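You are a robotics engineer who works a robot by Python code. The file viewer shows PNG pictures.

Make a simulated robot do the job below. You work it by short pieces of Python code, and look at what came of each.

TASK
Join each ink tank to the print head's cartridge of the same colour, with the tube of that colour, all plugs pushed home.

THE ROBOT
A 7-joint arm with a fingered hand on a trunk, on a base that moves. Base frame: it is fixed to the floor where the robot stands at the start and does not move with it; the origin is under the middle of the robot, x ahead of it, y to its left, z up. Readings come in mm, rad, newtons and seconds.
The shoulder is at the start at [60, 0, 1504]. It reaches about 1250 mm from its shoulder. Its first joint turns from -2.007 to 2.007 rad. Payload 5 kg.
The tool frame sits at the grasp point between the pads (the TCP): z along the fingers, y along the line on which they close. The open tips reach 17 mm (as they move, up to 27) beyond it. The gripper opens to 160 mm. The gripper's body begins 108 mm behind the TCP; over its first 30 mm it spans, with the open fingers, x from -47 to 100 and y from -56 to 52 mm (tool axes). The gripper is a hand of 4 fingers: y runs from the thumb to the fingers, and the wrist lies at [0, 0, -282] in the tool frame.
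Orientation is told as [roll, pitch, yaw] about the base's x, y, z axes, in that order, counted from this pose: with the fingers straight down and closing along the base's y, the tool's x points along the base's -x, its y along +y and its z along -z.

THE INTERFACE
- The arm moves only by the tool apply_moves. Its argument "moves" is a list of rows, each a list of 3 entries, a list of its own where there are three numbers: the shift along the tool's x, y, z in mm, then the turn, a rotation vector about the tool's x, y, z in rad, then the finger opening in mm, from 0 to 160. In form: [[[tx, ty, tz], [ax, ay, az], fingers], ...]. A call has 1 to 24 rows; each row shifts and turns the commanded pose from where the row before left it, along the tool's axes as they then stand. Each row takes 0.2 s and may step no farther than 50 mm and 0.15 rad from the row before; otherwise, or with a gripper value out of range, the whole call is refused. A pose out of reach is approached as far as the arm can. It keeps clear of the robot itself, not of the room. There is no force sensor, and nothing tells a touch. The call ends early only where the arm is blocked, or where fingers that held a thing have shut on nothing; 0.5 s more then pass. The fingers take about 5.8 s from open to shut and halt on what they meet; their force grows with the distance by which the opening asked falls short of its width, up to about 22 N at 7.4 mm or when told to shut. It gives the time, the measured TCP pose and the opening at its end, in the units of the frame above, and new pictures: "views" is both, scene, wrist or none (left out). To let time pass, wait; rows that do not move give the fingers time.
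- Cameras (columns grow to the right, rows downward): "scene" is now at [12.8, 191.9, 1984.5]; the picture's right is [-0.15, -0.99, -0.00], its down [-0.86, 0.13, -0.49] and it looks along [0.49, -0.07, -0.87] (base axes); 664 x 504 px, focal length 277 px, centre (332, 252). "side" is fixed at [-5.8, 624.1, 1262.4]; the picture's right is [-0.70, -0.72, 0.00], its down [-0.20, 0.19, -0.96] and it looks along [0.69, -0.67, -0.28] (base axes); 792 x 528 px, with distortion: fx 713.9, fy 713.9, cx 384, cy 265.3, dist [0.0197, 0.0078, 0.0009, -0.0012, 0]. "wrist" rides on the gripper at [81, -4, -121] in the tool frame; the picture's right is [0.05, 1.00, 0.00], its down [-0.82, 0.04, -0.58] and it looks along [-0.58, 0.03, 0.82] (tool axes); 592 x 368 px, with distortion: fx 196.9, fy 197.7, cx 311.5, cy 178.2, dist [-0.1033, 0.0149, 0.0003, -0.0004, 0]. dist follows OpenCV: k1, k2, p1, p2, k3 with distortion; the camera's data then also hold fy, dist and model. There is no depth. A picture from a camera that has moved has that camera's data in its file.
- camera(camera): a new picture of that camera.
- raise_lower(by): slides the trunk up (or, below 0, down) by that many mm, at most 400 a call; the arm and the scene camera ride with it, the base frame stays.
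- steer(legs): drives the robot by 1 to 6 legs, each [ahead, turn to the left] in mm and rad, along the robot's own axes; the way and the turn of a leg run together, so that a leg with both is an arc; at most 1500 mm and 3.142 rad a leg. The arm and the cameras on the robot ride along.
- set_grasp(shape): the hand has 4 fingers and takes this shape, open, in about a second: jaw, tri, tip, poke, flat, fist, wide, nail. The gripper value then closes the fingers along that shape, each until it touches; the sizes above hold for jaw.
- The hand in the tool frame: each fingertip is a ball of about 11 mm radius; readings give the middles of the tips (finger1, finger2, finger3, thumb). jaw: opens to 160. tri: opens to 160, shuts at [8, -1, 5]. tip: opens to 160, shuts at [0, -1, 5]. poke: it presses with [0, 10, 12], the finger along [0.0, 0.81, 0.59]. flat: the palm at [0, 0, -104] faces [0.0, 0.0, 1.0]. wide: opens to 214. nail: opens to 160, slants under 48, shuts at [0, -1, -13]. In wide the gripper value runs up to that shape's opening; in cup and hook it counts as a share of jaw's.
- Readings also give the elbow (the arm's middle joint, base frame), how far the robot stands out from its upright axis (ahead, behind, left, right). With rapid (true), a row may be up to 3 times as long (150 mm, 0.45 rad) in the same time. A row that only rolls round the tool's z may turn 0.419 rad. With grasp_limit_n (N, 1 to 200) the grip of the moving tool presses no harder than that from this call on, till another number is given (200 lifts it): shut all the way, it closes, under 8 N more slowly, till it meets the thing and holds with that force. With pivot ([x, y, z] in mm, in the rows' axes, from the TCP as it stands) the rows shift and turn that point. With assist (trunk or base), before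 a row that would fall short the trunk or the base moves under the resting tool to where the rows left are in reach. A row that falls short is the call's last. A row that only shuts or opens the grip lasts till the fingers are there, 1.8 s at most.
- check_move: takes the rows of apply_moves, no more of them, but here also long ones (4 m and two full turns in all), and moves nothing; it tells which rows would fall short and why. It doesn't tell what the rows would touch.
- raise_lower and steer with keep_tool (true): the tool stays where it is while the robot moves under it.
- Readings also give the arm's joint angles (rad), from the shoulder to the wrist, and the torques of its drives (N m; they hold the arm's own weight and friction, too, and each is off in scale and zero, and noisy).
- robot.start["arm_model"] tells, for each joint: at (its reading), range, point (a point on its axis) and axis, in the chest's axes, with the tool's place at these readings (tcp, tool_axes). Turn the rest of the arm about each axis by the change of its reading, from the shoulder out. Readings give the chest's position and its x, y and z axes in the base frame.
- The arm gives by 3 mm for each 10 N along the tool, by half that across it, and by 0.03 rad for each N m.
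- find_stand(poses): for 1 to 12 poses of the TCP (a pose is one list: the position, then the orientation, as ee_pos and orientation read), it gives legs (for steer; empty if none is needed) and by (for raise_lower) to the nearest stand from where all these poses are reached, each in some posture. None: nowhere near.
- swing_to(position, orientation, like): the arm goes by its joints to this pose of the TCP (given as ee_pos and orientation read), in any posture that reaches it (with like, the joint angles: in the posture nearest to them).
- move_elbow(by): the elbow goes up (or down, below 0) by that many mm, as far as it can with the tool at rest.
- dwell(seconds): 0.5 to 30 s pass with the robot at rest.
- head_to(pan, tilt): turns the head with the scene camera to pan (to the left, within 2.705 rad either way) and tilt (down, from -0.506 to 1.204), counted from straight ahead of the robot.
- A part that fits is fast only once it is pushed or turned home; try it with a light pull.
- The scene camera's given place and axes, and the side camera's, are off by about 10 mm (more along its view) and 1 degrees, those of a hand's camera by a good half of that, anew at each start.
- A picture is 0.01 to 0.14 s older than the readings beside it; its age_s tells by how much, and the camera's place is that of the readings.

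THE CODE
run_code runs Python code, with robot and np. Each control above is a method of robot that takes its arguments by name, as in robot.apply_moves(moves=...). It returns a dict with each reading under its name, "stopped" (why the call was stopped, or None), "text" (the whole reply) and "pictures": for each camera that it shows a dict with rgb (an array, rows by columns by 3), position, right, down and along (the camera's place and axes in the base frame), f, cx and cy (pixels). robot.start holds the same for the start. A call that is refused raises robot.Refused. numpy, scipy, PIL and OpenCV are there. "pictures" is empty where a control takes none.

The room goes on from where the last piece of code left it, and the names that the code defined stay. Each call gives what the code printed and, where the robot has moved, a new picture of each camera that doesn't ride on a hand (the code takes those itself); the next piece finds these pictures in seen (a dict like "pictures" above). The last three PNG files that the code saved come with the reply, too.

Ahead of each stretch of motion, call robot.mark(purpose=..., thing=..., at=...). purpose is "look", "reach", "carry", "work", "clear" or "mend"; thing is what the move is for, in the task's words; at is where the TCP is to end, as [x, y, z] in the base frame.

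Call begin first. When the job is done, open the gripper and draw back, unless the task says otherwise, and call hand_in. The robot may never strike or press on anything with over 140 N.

Request:
begin()

```text
The code runs in /workdir/runs/start0.
time_s: 0.0
ee_pos: [452.2, -390.3, 1150.4]
orientation: [-0.002, 0.0, 0.0]
gripper_width: 159.8
shape: jaw
fingertips: [[30.1, 90.4, 7.0], [-0.6, 90.3, 7.0], [-29.6, 90.3, 6.5], [-0.2, -91.9, 3.1]]
joint angles: [0.901, 0.719, 0.14, 2.091, -0.276, 0.346, -2.105]
joint torques: [4.4, -37.87, 4.08, -6.84, -0.65, -0.17, -0.38]
elbow: [288.5, -277.9, 1850.8]
trunk travel left (down, up): [-859.0, 131.0]
robot x, y, heading: [-2.7, 2.2, -0.0]
stands out: [518.0, 310.0, 350.0, 499.0]
chest position: [0.9, -1.1, 1504.1]
chest axes: [[1.0, 0.0, -0.0001], [0.0, 1.0, 0.0001], [0.0001, -0.0001, 1.0]]
head pan, tilt: [-0.152, 1.054]
at 0 s; pictures: scene, side
```

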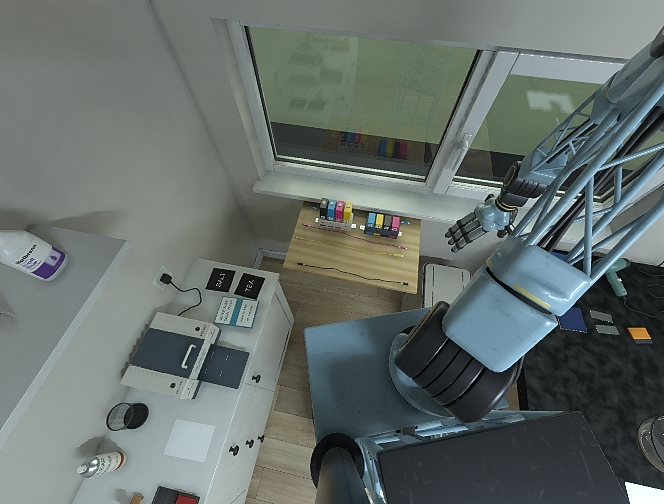

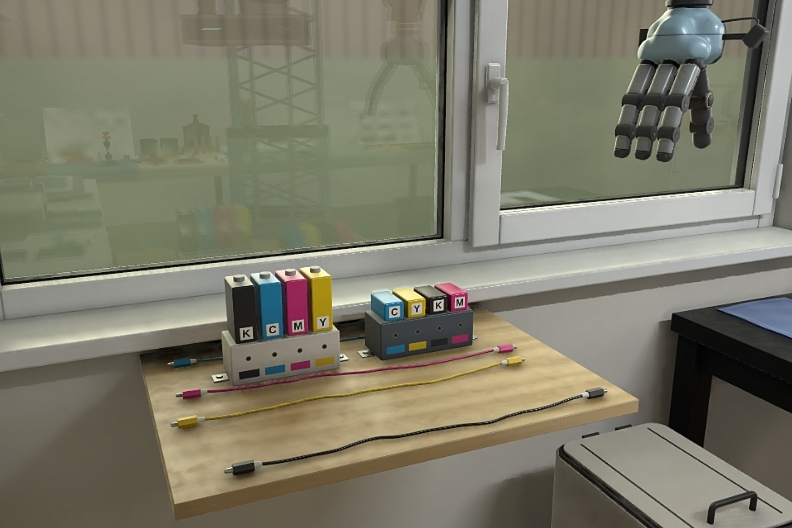

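```python
from PIL import Image
import cv2
s=robot.start
print(s.keys())
for k,v in s.items():
    if k not in('pictures','text'): print(k,v)
for n,p in s['pictures'].items():
    print(n,{k:v for k,v in p.items() if k!='rgb'})
def crop(p,box,sc,name):
    im=Image.fromarray(p['rgb']).crop(box)
    im=im.resize((int(im.width*sc),int(im.height*sc)),Image.BICUBIC); im.save(name)
crop(s['pictures']['side'],(130,250,400,500),5,'a.png')
crop(s['pictures']['side'],(340,250,650,450),5,'b.png')
crop(s['pictures']['scene'],(270,180,440,305),8,'c.png')
```

```text
dict_keys(['stopped', 'text', 'time_s', 'ee_pos', 'orientation', 'gripper_width', 'shape', 'fingertips', 'joint angles', 'joint torques', 'elbow', 'trunk travel left (down, up)', 'robot x, y, heading', 'stands out', 'chest position', 'chest axes', 'head pan, tilt', 'pictures', 'arm_model'])
stopped None
time_s 0.0
ee_pos [452.2, -390.3, 1150.4]
orientation [-0.002, 0.0, 0.0]
gripper_width 159.8
shape jaw
fingertips [[30.1, 90.4, 7.0], [-0.6, 90.3, 7.0], [-29.6, 90.3, 6.5], [-0.2, -91.9, 3.1]]
joint angles [0.901, 0.719, 0.14, 2.091, -0.276, 0.346, -2.105]
joint torques [4.4, -37.87, 4.08, -6.84, -0.65, -0.17, -0.38]
elbow [288.5, -277.9, 1850.8]
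trunk travel left (down, up) [-859.0, 131.0]
robot x, y, heading [-2.7, 2.2, -0.0]
stands out [518.0, 310.0, 350.0, 499.0]
chest position [0.9, -1.1, 1504.1]
chest axes [[1.0, 0.0, -0.0001], [0.0, 1.0, 0.0001], [0.0001, -0.0001, 1.0]]
head pan, tilt [-0.152, 1.054]
arm_model {'at': [0.90059, 0.7189, 0.1391, 2.09178, -0.27629, 0.34627, -2.10539], 'range': [[-1.95477, 1.95477], [-0.31416, 2.70526], [-2.56563, 2.56563], [0.03491, 2.56563], [-2.86234, 2.86234], [-2.00713, 2.00713], [-3.00197, 3.00197]], 'point': [[59.9, 0.2, -99.9], [59.9, 0.2, 0.1], [121.2, -77.1, 112.8], [288.8, -278.9, 347.6], [359.5, -334.8, 223.1], [451.1, -389.7, -71.4], [451.1, -389.8, -141.4]], 'axis': [[0.0001, -0.0001, -1.0], [0.7837, 0.6212, 0.0], [0.4091, -0.516, 0.7526], [0.7113, 0.6969, 0.0912], [0.2922, -0.1752, -0.9402], [0.5099, 0.8602, -0.0018], [0.0003, -0.0022, -1.0]], 'slides': [False, False, False, False, False, False, False], 'tcp': [451.2, -390.3, -353.2], 'tool_axes': [[-1.0, 0.0004, -0.0003], [0.0004, 1.0, -0.0022], [0.0003, -0.0022, -1.0]]}
scene {'position': array([  12.8,  191.9, 1984.5]), 'right': array([-1.506e-01, -9.886e-01, -1.000e-04]), 'down': array([-0.8599,  0.1311, -0.4933]), 'along': array([ 0.4877, -0.0742, -0.8698]), 'f': 276.9, 'cx': 332.0, 'cy': 252.0, 'age_s': 0.025}
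wrist {'position': array([ 369.5, -393.8, 1270.4]), 'right': array([-0.051 ,  0.9987, -0.0025]), 'down': array([0.8153, 0.0431, 0.5773]), 'along': array([ 0.5768,  0.0274, -0.8165]), 'f': 196.9, 'cx': 311.5, 'cy': 178.2, 'fy': 197.7, 'dist': array([-0.1033,  0.0149,  0.0003, -0.0004,  0.    ]), 'model': 'radial', 'age_s': 0.046}
side {'position': array([  -5.8,  624.1, 1262.4]), 'right': array([-0.699 , -0.7151,  0.    ]), 'down': array([-0.198 ,  0.1935, -0.9609]), 'along': array([ 0.6872, -0.6717, -0.2768]), 'f': 713.9, 'cx': 384.0, 'cy': 265.3, 'fy': 713.9, 'dist': array([ 0.0197,  0.0078,  0.0009, -0.0012,  0.    ]), 'model': 'radial', 'age_s': 0.062}
at 0 s; pictures: a.png, b.png, c.png
```

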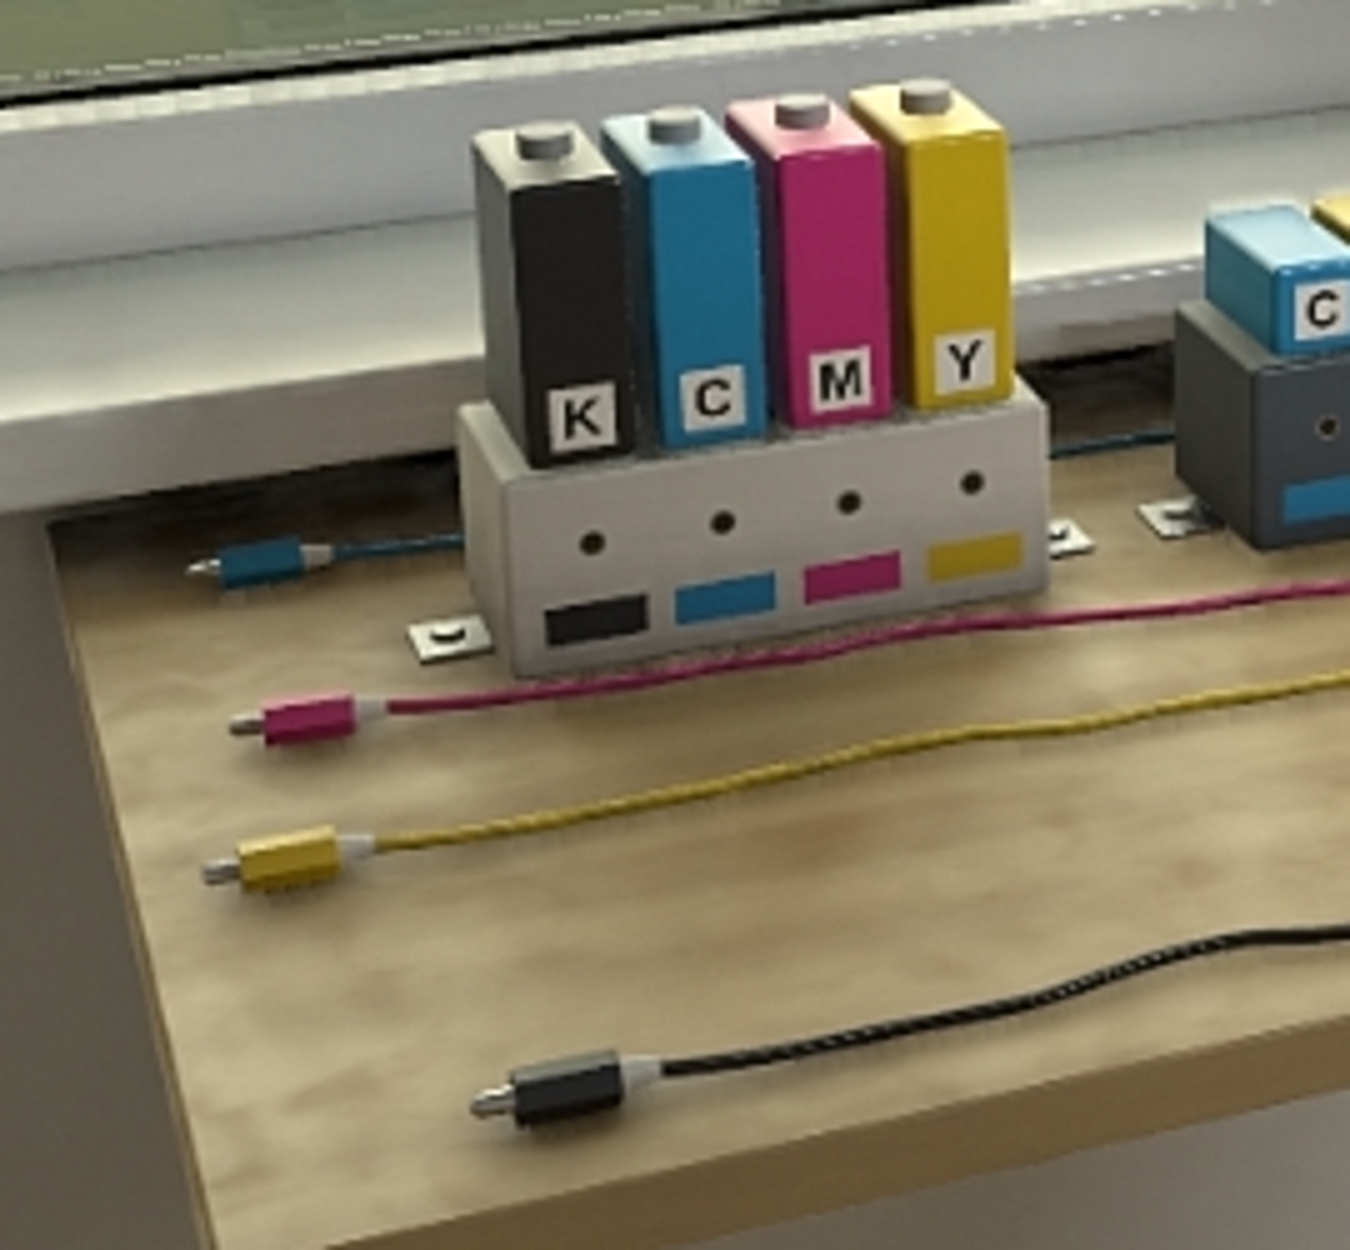

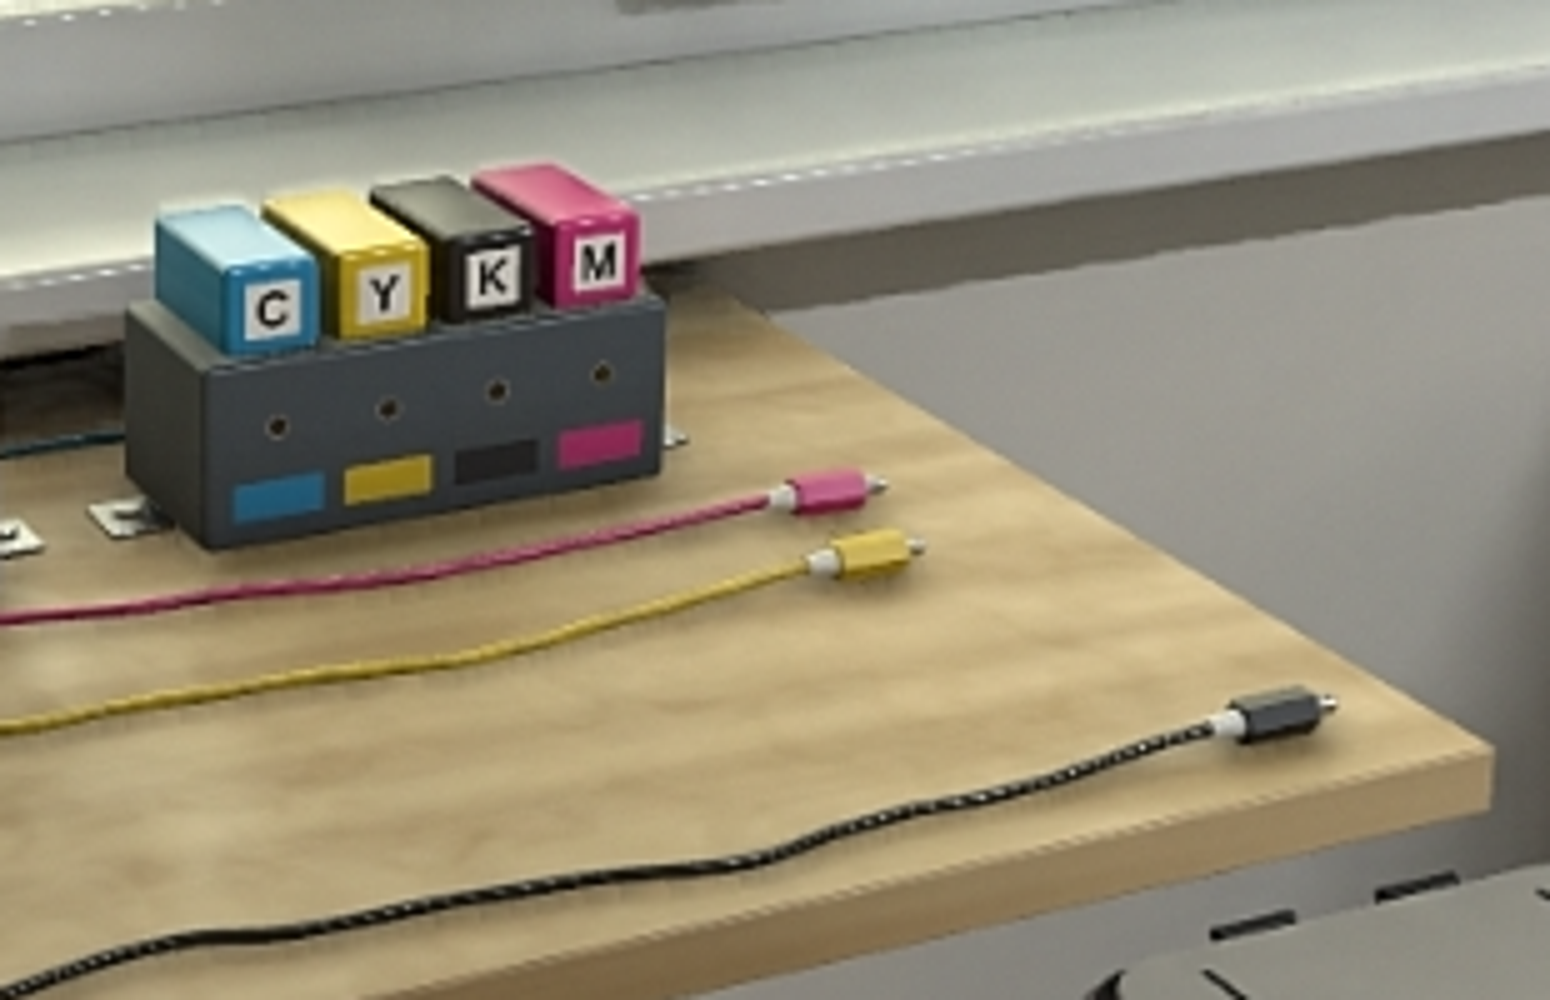

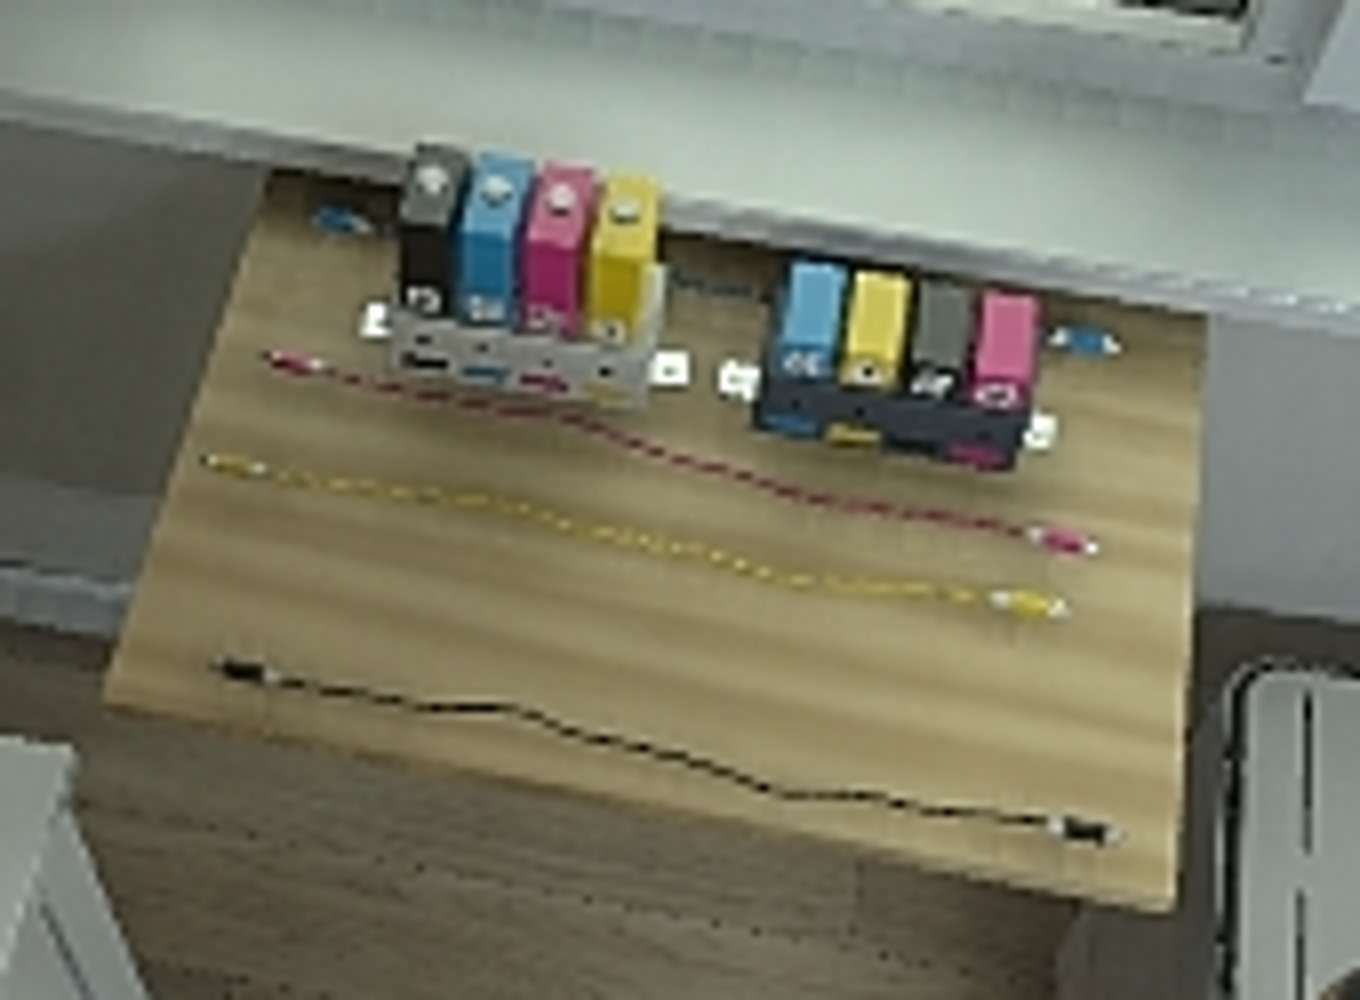

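```python
from scipy.spatial.transform import Rotation as Rot
from scipy.optimize import least_squares
np.set_printoptions(precision=3,suppress=True,linewidth=160)
def Kd(p):
    K=np.array([[p['f'],0,p['cx']],[0,p.get('fy',p['f']),p['cy']],[0,0,1.]])
    return K,np.array(p.get('dist',np.zeros(5)),float)
def Rc(p):
    M=np.array([p['right'],p['down'],p['along']],float).T
    u,_,vt=np.linalg.svd(M); return u@vt
def ray(p,uv):
    K,d=Kd(p)
    x=cv2.undistortPointsIter(np.array([[uv]],float),K,d,None,None,(3,100,1e-9))[0,0]
    v=Rc(p)@np.array([x[0],x[1],1]); return np.array(p['position'],float),v/np.linalg.norm(v)
def proj(p,X):
    K,d=Kd(p); X=np.atleast_2d(np.array(X,float))
    Y=(X-p['position'])@Rc(p)
    return cv2.projectPoints(Y,np.zeros(3),np.zeros(3),K,d)[0][:,0]
def tri(obs):
    A=np.zeros((3,3));b=np.zeros(3);rs=[]
    for p,uv in obs:
        o,v=ray(p,uv);M=np.eye(3)-np.outer(v,v);A+=M;b+=M@o;rs.append((o,M))
    X=np.linalg.solve(A,b)
    return X,[round(float(np.linalg.norm(M@(X-o))),1) for o,M in rs]
def onz(p,uv,z):
    o,v=ray(p,uv);return o+v*(z-o[2])/v[2]
S0=s['pictures']['side'];C0=s['pictures']['scene'];W0=s['pictures']['wrist']
A=lambda x,y:(130+x/5-.5,250+y/5-.5)
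B=lambda x,y:(340+x/5-.5,250+y/5-.5)
Cc=lambda x,y:(270+x/8-.5,180+y/8-.5)
pts={'tK':(A(593,542),Cc(422,340)),'tC':(A(722,522),Cc(483,349)),'tM':(A(848,502),Cc(546,361)),'tY':(A(972,483),Cc(606,371)),
'hC':(B(278,427),Cc(795,404)),'hY':(B(388,409),Cc(860,413)),
'cL':(A(262,562),Cc(337,219)),'mL':(A(310,719),Cc(293,361)),'yL':(A(290,858),Cc(232,465)),'kL':(A(567,1087),Cc(243,670)),
'mR':(B(828,491),Cc(1064,541)),'yR':(B(871,553),Cc(1030,603)),'kR':(B(1277,714),Cc(1085,830)),
'cornerR':(B(1494,747),Cc(1176,895)),'cornerL':((174,504),Cc(102,692)),
'scr1':(A(449,632),Cc(378,320)),'scr2':(A(1055,532),Cc(671,369)),'scr3':(A(1182,512),Cc(738,379)),
'capK':(A(545,133),Cc(432,178)),'capC':(A(674,117),Cc(497,187)),'capM':(A(802,103),Cc(561,197)),'capY':(A(926,89),Cc(625,206))}
for k,(a,b) in pts.items(): print(k,*tri([(S0,a),(C0,b)]))
crop(W0,(0,0,592,368),2.5,'a.png')
```

```text
tK [811.175 110.793 857.998] [11.3, 11.3]
tC [799.42   74.474 856.829] [11.3, 11.3]
tM [786.009  37.939 855.902] [10.3, 10.3]
tY [772.512   2.472 855.795] [10.7, 10.7]
hC [ 731.515 -107.153  854.72 ] [10.5, 10.5]
hY [ 719.954 -145.094  853.462] [10.3, 10.3]
cL [938.797 148.955 824.616] [13.8, 13.8]
mL [832.439 191.355 823.194] [11.5, 11.5]
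yL [759.31  237.533 825.822] [10.5, 10.5]
kL [618.047 246.188 825.621] [8.2, 8.2]
mR [ 629.818 -255.484  820.538] [10.8, 10.8]
yR [ 590.262 -223.207  821.391] [11.2, 11.2]
kR [ 444.736 -213.666  820.896] [9.3, 9.3]
cornerR [ 401.977 -256.217  811.526] [9.5, 9.5]
cornerL [621.066 329.618 816.754] [8.2, 8.2]
scr1 [855.385 133.721 823.282] [12.1, 12.1]
scr2 [791.042 -44.667 820.449] [11.5, 11.5]
scr3 [777.121 -85.487 819.485] [11.9, 11.9]
capK [845.91   96.637 969.245] [11.1, 11.1]
capC [833.923  60.345 968.849] [10.9, 10.9]
capM [820.64   24.582 968.626] [11.2, 11.2]
capY [807.86  -11.208 968.505] [11.8, 11.8]
at 0 s; pictures: a.png
```

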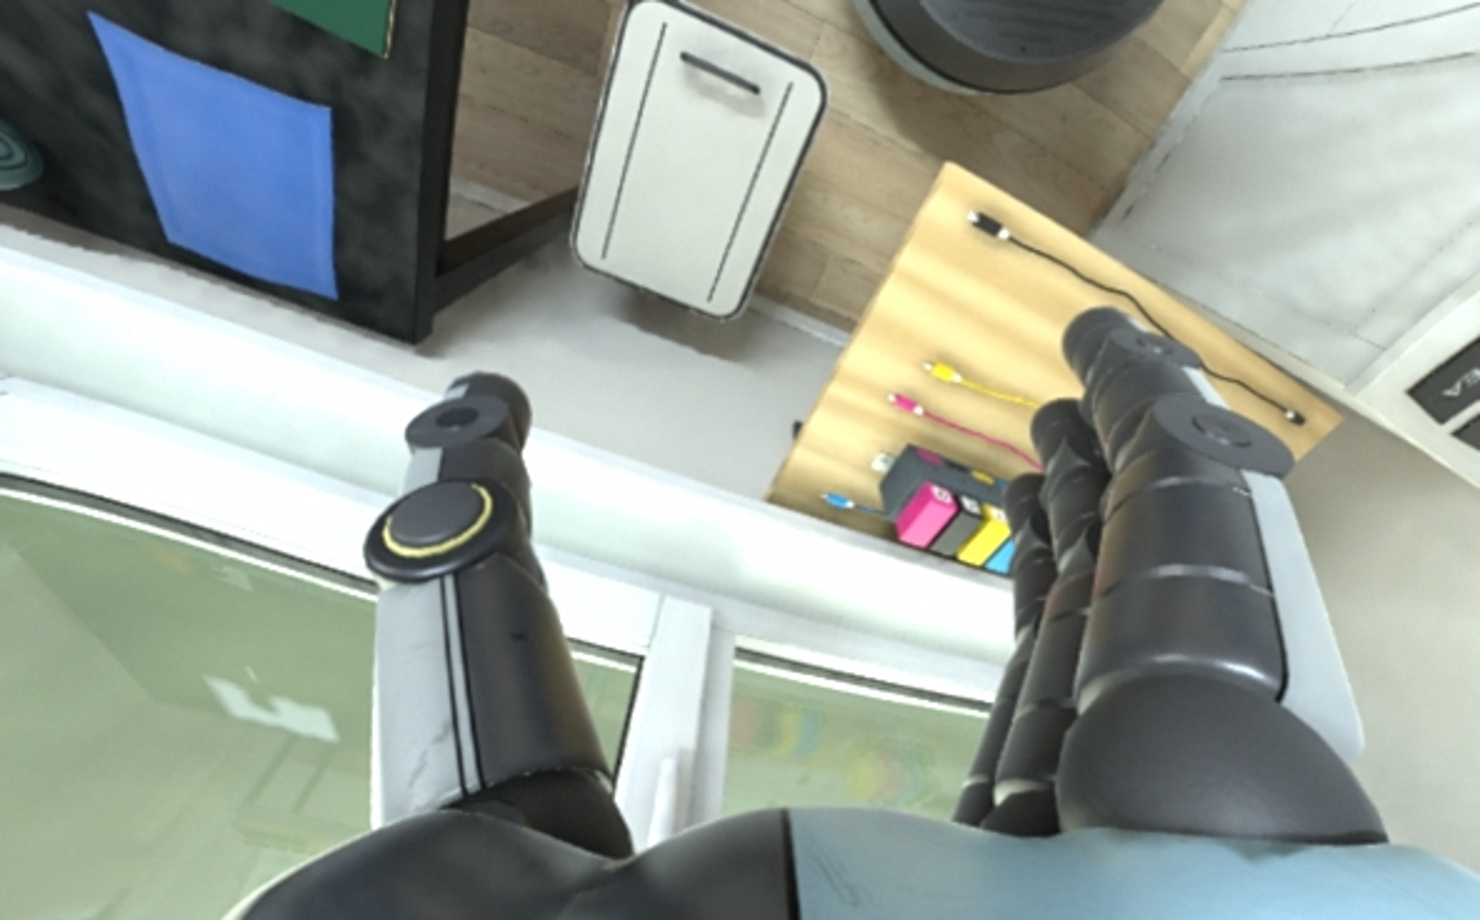

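```python
def shot(cam,n=4):
    ims=[]
    for i in range(n):
        r=robot.camera(camera=cam);p=r['pictures'][cam];ims.append(p['rgb'].astype(np.float32))
    p=dict(p);p['rgbf']=np.mean(ims,0);p['rgb']=np.clip(p['rgbf']+.5,0,255).astype(np.uint8)
    p['r']={k:v for k,v in r.items() if k not in('pictures',)}
    p['sd']=float(np.std(ims,0).mean())
    return p
S0=shot('side',8);C0=shot('scene',6);W0=shot('wrist',6)
print(S0['sd'],C0['sd'],W0['sd']);print(W0['r'])
crop(S0,(590,0,792,180),6,'a.png')
crop(S0,(160,380,290,490),10,'b.png')
crop(S0,(460,330,620,410),9,'c.png')
```

```text
0.7065967321395874 0.6613208055496216 4.830779075622559
{'stopped': None, 'text': 'taken', 'taken': ''}
at 0 s; pictures: a.png, b.png, c.png
```

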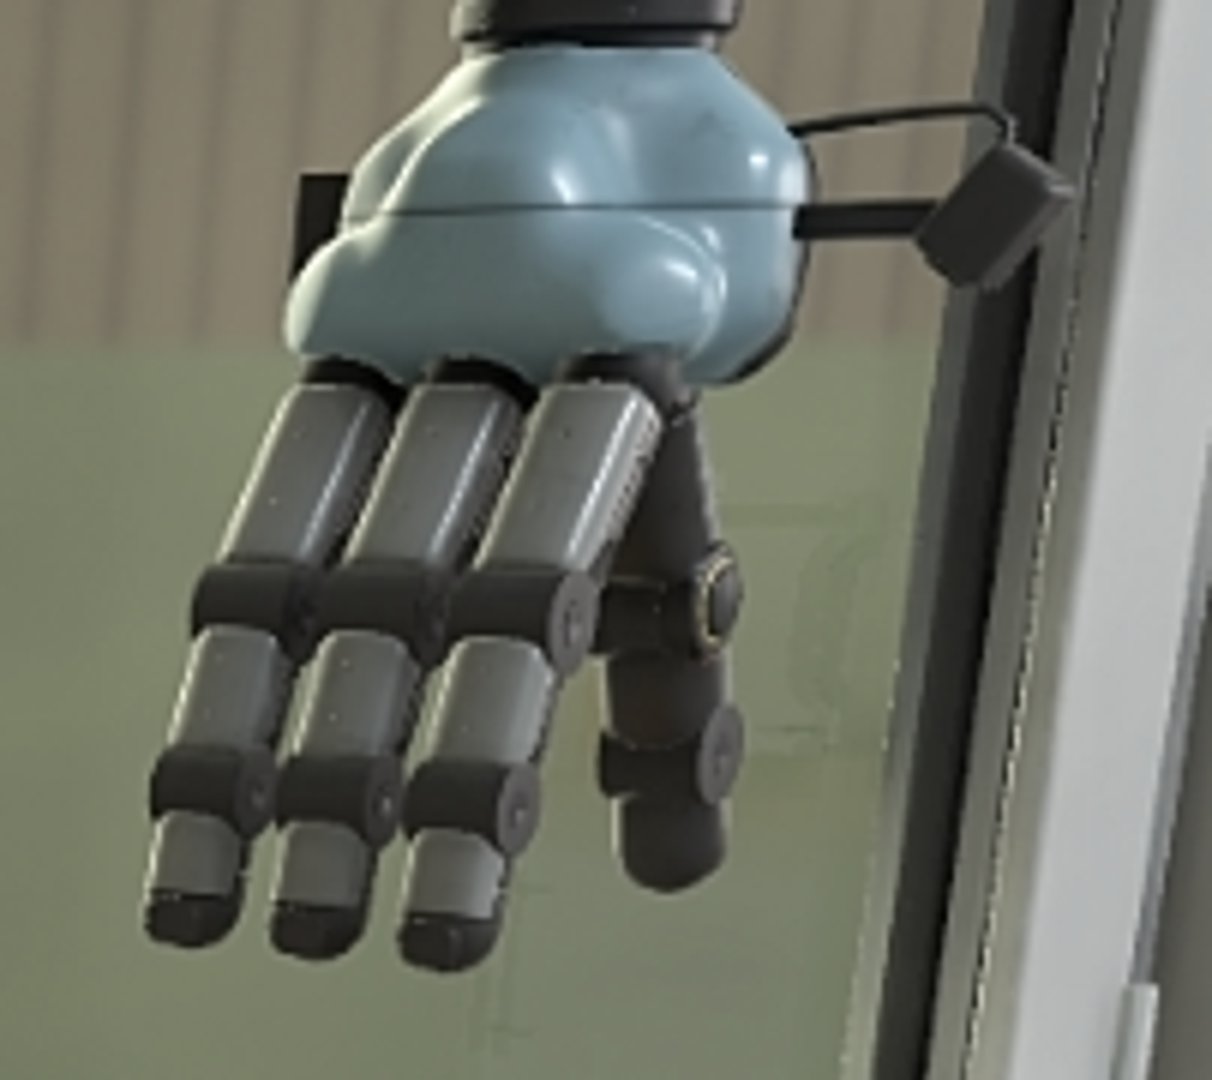

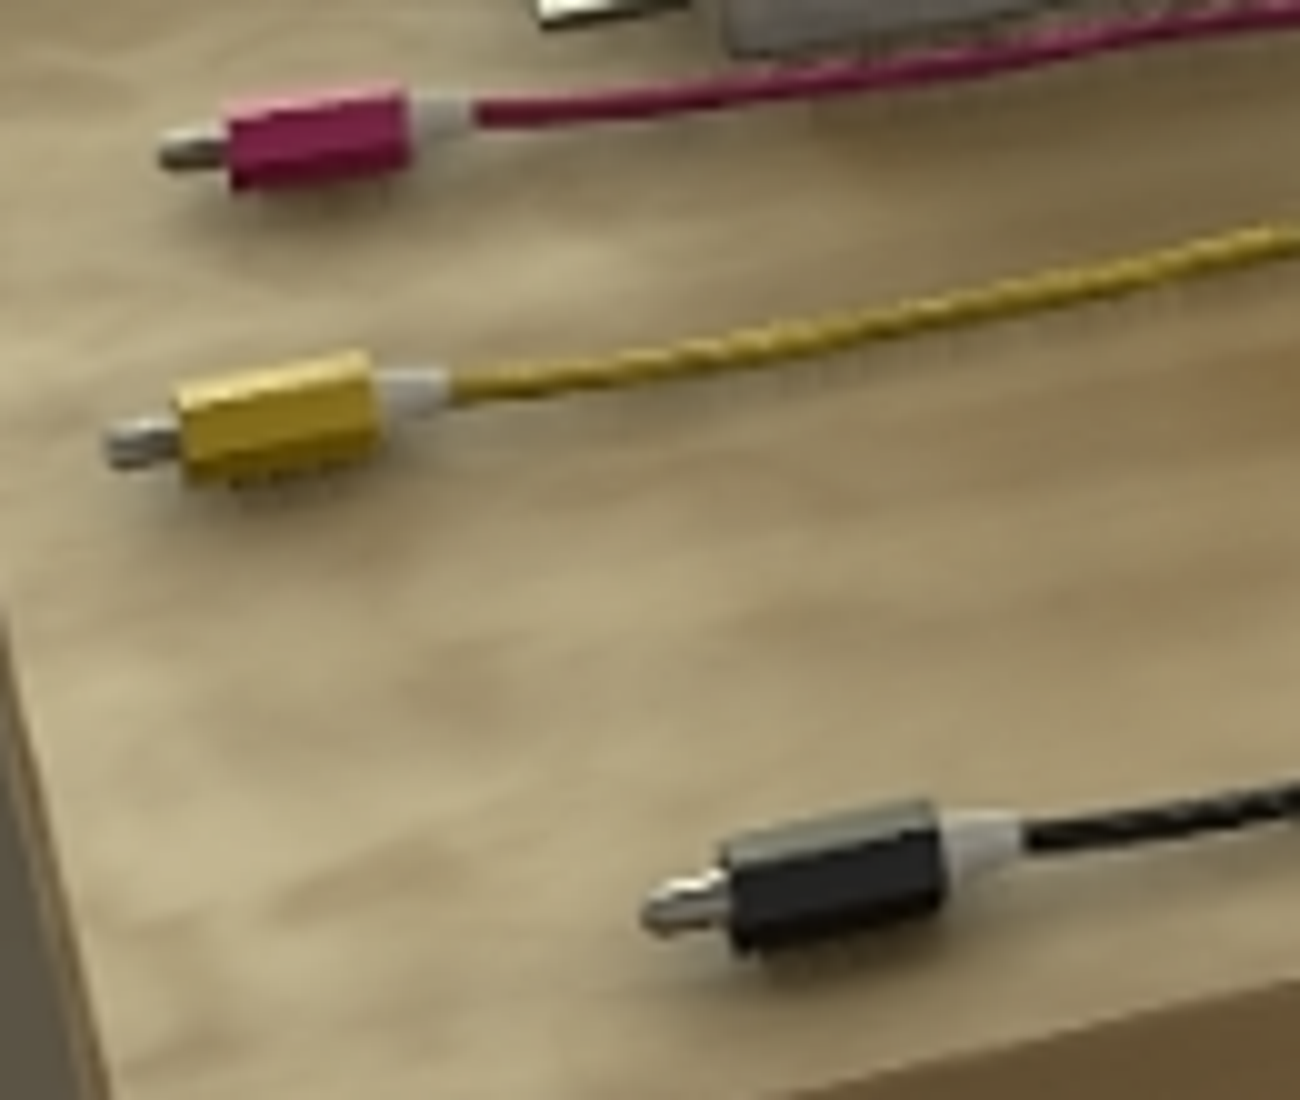

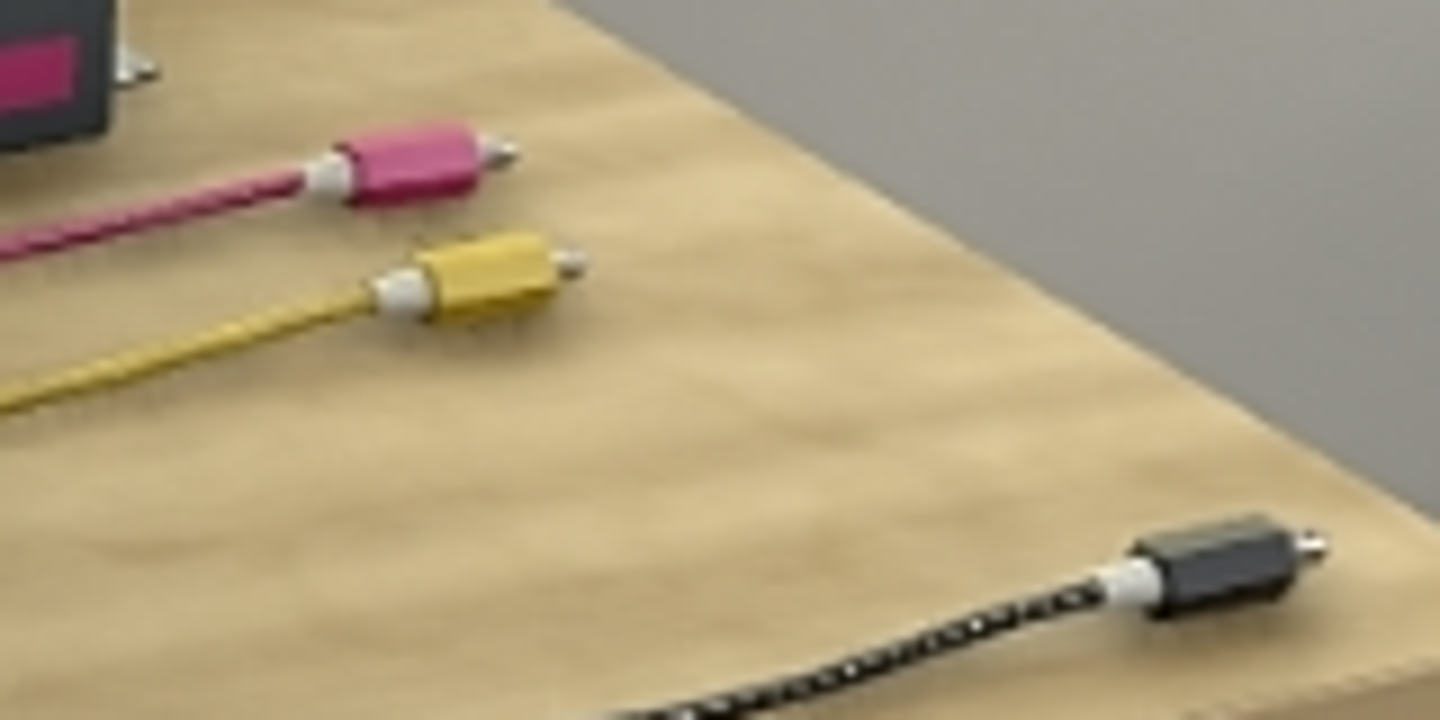

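```python
R0=np.diag([-1.,1,-1])
def Rof(o): return Rot.from_euler('xyz',o).as_matrix()@R0
def oof(R): return Rot.from_matrix(R@R0.T).as_euler('xyz')
last=s
def pose(r=None):
    r=r or last
    return np.array(r['ee_pos'],float),Rof(r['orientation'])
def view(p,box,sc,name,marks=None,lines=None,gain=1.,gamma=1.,grid=0):
    a=p['rgbf'] if 'rgbf' in p else p['rgb'].astype(np.float32)
    box=[int(round(b)) for b in box]
    box=[max(box[0],0),max(box[1],0),min(box[2],a.shape[1]),min(box[3],a.shape[0])]
    a=a[box[1]:box[3],box[0]:box[2]]
    a=cv2.resize(a,None,fx=sc,fy=sc,interpolation=cv2.INTER_CUBIC)
    a=np.ascontiguousarray(np.clip(255*(np.clip(a,0,255)/255*gain)**gamma,0,255).astype(np.uint8))
    T=lambda q:(int(round(((q[0]-box[0]+.5)*sc-.5)*16)),int(round(((q[1]-box[1]+.5)*sc-.5)*16)))
    for q in (marks if marks is not None else []):
        cv2.circle(a,T(q),3*16,(255,0,0),1,cv2.LINE_AA,4)
    for l in (lines or []):
        for q0,q1 in zip(l[:-1],l[1:]): cv2.line(a,T(q0),T(q1),(0,255,0),1,cv2.LINE_AA,4)
    if name: Image.fromarray(a).save(name)
    return a
def U(box,sc): return lambda x,y:(box[0]+x/sc-.5,box[1]+y/sc-.5)
P,R=pose()
tips=P+np.array(s['fingertips'])@R.T
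print('cam in tool',R.T@(W0['position']-P),'\n',R.T@Rc(W0))
view(W0,(290,50,550,240),6,'a.png',proj(W0,tips))
view(C0,(430,170,540,260),10,'b.png',proj(C0,tips))
view(W0,(140,130,240,240),8,'c.png',proj(W0,tips))
print(proj(S0,tips),[U((590,0),6)(*q) for q in[(449,923),(319,912),(193,900),(671,838)]])
```

```text
cam in tool [  82.7     -3.74  -119.993] 
 [[ 0.051 -0.815 -0.577]
 [ 0.999  0.042  0.029]
 [ 0.001 -0.577  0.816]]
[[656.96  152.915]
 [635.113 150.902]
 [615.357 148.718]
 [693.294 137.702]] [(664.3333333333334, 153.33333333333334), (642.6666666666666, 151.5), (621.6666666666666, 149.5), (701.3333333333334, 139.16666666666666)]
at 0 s; pictures: a.png, b.png, c.png
```

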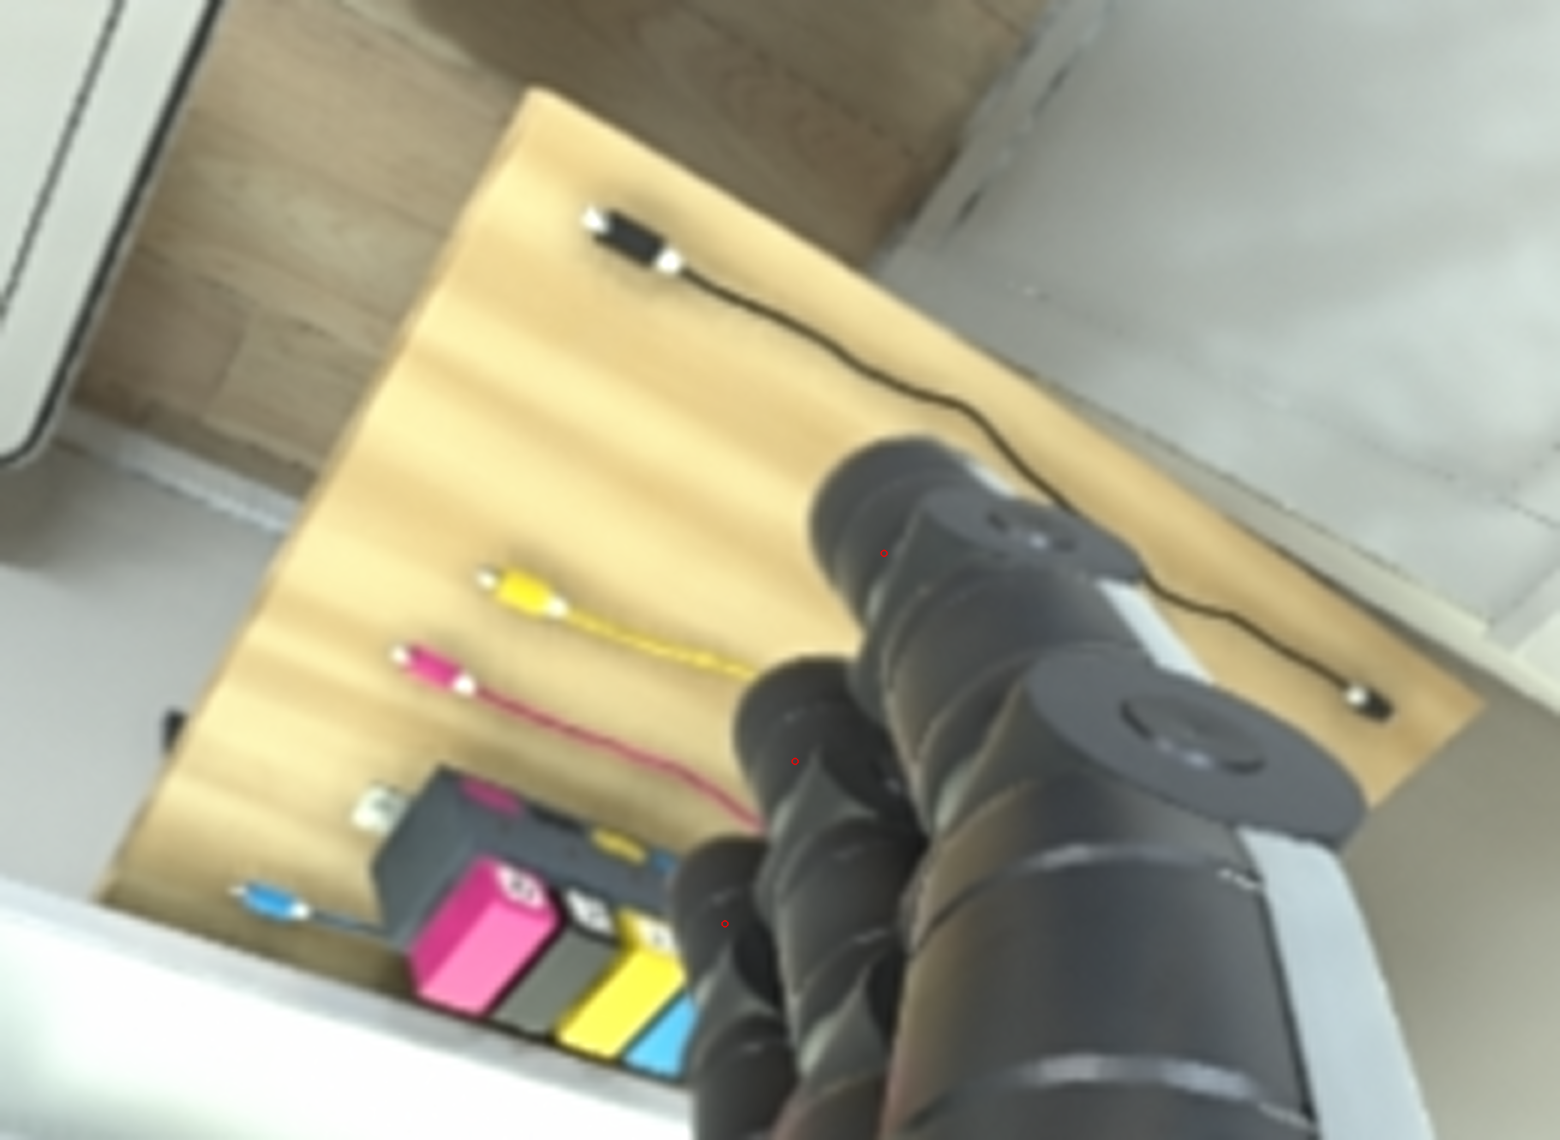

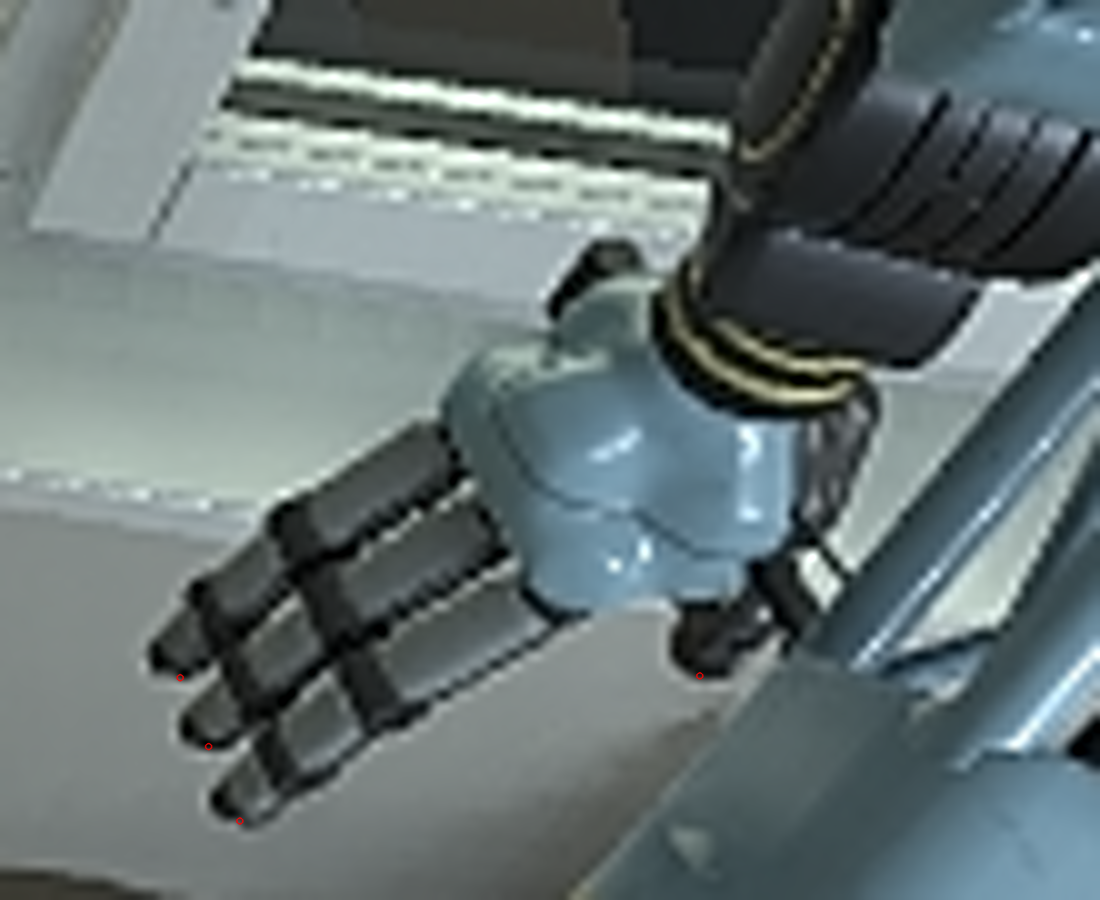

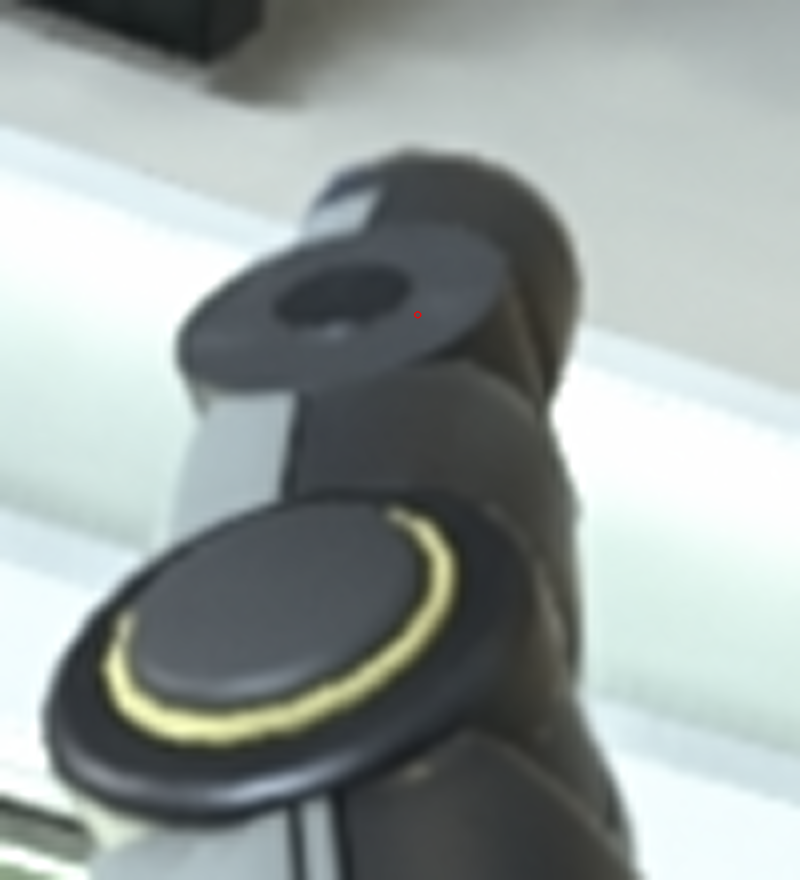

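```python
def adj(p,d):
    q=dict(p);Rr=Rc(p);q['position']=np.array(p['position'])+Rr@d[:3]
    Rn=Rr@Rot.from_rotvec(d[3:6]).as_matrix();q['right'],q['down'],q['along']=Rn.T
    return q
OBS=[] # (pic, camkey, name, uv, sigma)
FIX={}
for k,(a,b) in pts.items():
    OBS.append((S0,'side',k,a,.5));OBS.append((C0,'scene',k,b,.5))
uw=U((290,50),6);uc=U((430,170),10);us=U((590,0),6)
for i in range(4): FIX['f0_%d'%i]=tips[i]
for i,q in enumerate([(449,923),(319,912),(193,900),(671,838)]): OBS.append((S0,'side','f0_%d'%i,us(*q),1.))
for i,q in enumerate([(238,800),(207,722),(175,652),(700,648)]): OBS.append((C0,'scene','f0_%d'%i,uc(*q),.7))
for i,q in enumerate([uw(908,527),uw(815,735),uw(742,903),U((140,130),8)(438,285)]): OBS.append((W0,'wrist','f0_%d'%i,q,1.))
for k,q in {'kR':(630,238),'yR':(522,592),'mR':(432,668),'cR':(270,901),'cornerR':(527,88),'cornerL':(1487,705),'kL':(1375,706)}.items(): OBS.append((W0,'wrist',k,uw(*q),.6))
OBS.append((C0,'scene','cR',Cc(1085,341),.5))
def BA(OBS):
    names=sorted({o[2] for o in OBS if o[2] not in FIX})
    X0=[tri([(o[0],o[3]) for o in OBS if o[2]==n])[0] for n in names]
    ci={'side':0,'scene':6,'wrist':12}
    sig=np.array([7,7,14,.014,.014,.014]*2+[4,4,7,.008,.008,.008])
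    def f(x):
        X=dict(FIX);X.update({n:x[18+3*i:21+3*i] for i,n in enumerate(names)})
        r=[x[:18]/sig];cache={}
        for p,c,n,uv,sg in OBS: cache.setdefault(id(p),(p,c,[]))[2].append((X[n],uv,sg))
        for p,c,l in cache.values():
            q=adj(p,x[ci[c]:ci[c]+6])
            r.append(((proj(q,[a[0] for a in l])-np.array([a[1] for a in l]))/np.array([a[2] for a in l])[:,None]).ravel())
        for g in (['kR','yR','mR','cR','kL','yL','mL','cL'],['tK','tC','tM','tY','hC','hY'],['cornerR','cornerL']):
            z=np.array([X[n][2] for n in g]);r.append((z-z.mean())/.3)
        return np.concatenate(r)
    so=least_squares(f,np.r_[np.zeros(18),np.ravel(X0)],x_scale=np.r_[sig,np.ones(3*len(names))*5])
    x=so.x
    return {c:x[i:i+6] for c,i in ci.items()},{n:x[18+3*i:21+3*i] for i,n in enumerate(names)},so
D,X,so=BA(OBS)
print(D,so.cost,len(so.fun))
for k,v in X.items(): print(k,v.round(1))
d=X['tY']-X['tK'];print(np.linalg.norm(d)/3,np.degrees(np.arctan2(d[1],d[0])))
d=X['cornerR']-X['cornerL'];print(np.linalg.norm(d),np.degrees(np.arctan2(d[1],d[0])))
```

```text
{'side': array([ 2.883,  4.197, -6.498,  0.004, -0.014, -0.002]), 'scene': array([-1.172, -0.811,  7.502, -0.008,  0.005,  0.004]), 'wrist': array([-1.84 ,  2.759,  0.908, -0.001, -0.003,  0.003])} 9.209932632113311 162
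cL [938.7 151.3 818.6]
cR [ 769.8 -307.5  818.6]
capC [833.6  63.7 965.2]
capK [845.7  99.9 965.3]
capM [820.1  27.7 965. ]
capY [807.   -8.4 964.9]
cornerL [621.9 331.5 809.3]
cornerR [ 401.  -255.1  809.2]
hC [ 731.1 -103.8  851.8]
hY [ 718.5 -140.4  851.8]
kL [620.1 247.1 818.5]
kR [ 444.1 -211.4  818.6]
mL [830.7 194.8 818.5]
mR [ 629.1 -251.8  818.6]
scr1 [855.6 136.  817.6]
scr2 [790.8 -42.  816.4]
scr3 [776.6 -82.9 815.6]
tC [799.8  76.6 851.8]
tK [813.1 112.1 851.8]
tM [786.3  40.9 851.8]
tY [772.4   5.2 851.8]
yL [761.2 239.  818.6]
yR [ 589.3 -220.5  818.6]
38.11995863583102 -110.81277108937584
626.8394226244335 -110.63837045888293
at 0 s; pictures: none, as the robot has not moved
```

```python
robot.mark(purpose='reach',thing='yellow tube, right plug',at=[589,-220,830])
last=robot.set_grasp(shape='tip')
print(last['text'])
S1=shot('side',2);W1=shot('wrist',4)
P,R=pose();print('cam in tool',R.T@(W1['position']-P))
view(S1,(540,0,792,190),5,'a.png');view(W1,(0,0,592,368),2,'b.png')
```

```text
time_s: 0.9
ee_pos: [452.2, -390.3, 1150.4]
orientation: [-0.002, 0.0, 0.0]
gripper_width: 159.8
shape: tip
fingertips: [[29.8, 123.8, -14.2], [-0.6, 90.3, 7.0], [-30.6, 124.1, -13.9], [0.0, -93.0, 4.1]]
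joint angles: [0.901, 0.719, 0.14, 2.091, -0.276, 0.347, -2.105]
joint torques: [3.31, -37.74, 3.84, -7.36, -0.25, -0.12, -0.44]
elbow: [288.5, -277.9, 1850.8]
trunk travel left (down, up): [-859.0, 131.0]
robot x, y, heading: [-2.7, 2.2, -0.0]
stands out: [518.0, 310.0, 350.0, 499.0]
chest position: [0.9, -1.1, 1504.1]
chest axes: [[1.0, 0.0, -0.0001], [0.0, 1.0, 0.0001], [0.0001, -0.0001, 1.0]]
head pan, tilt: [-0.152, 1.054]
cam in tool [  82.7     -3.74  -119.993]
at 1 s; pictures: scene, side, a.png, b.png
```

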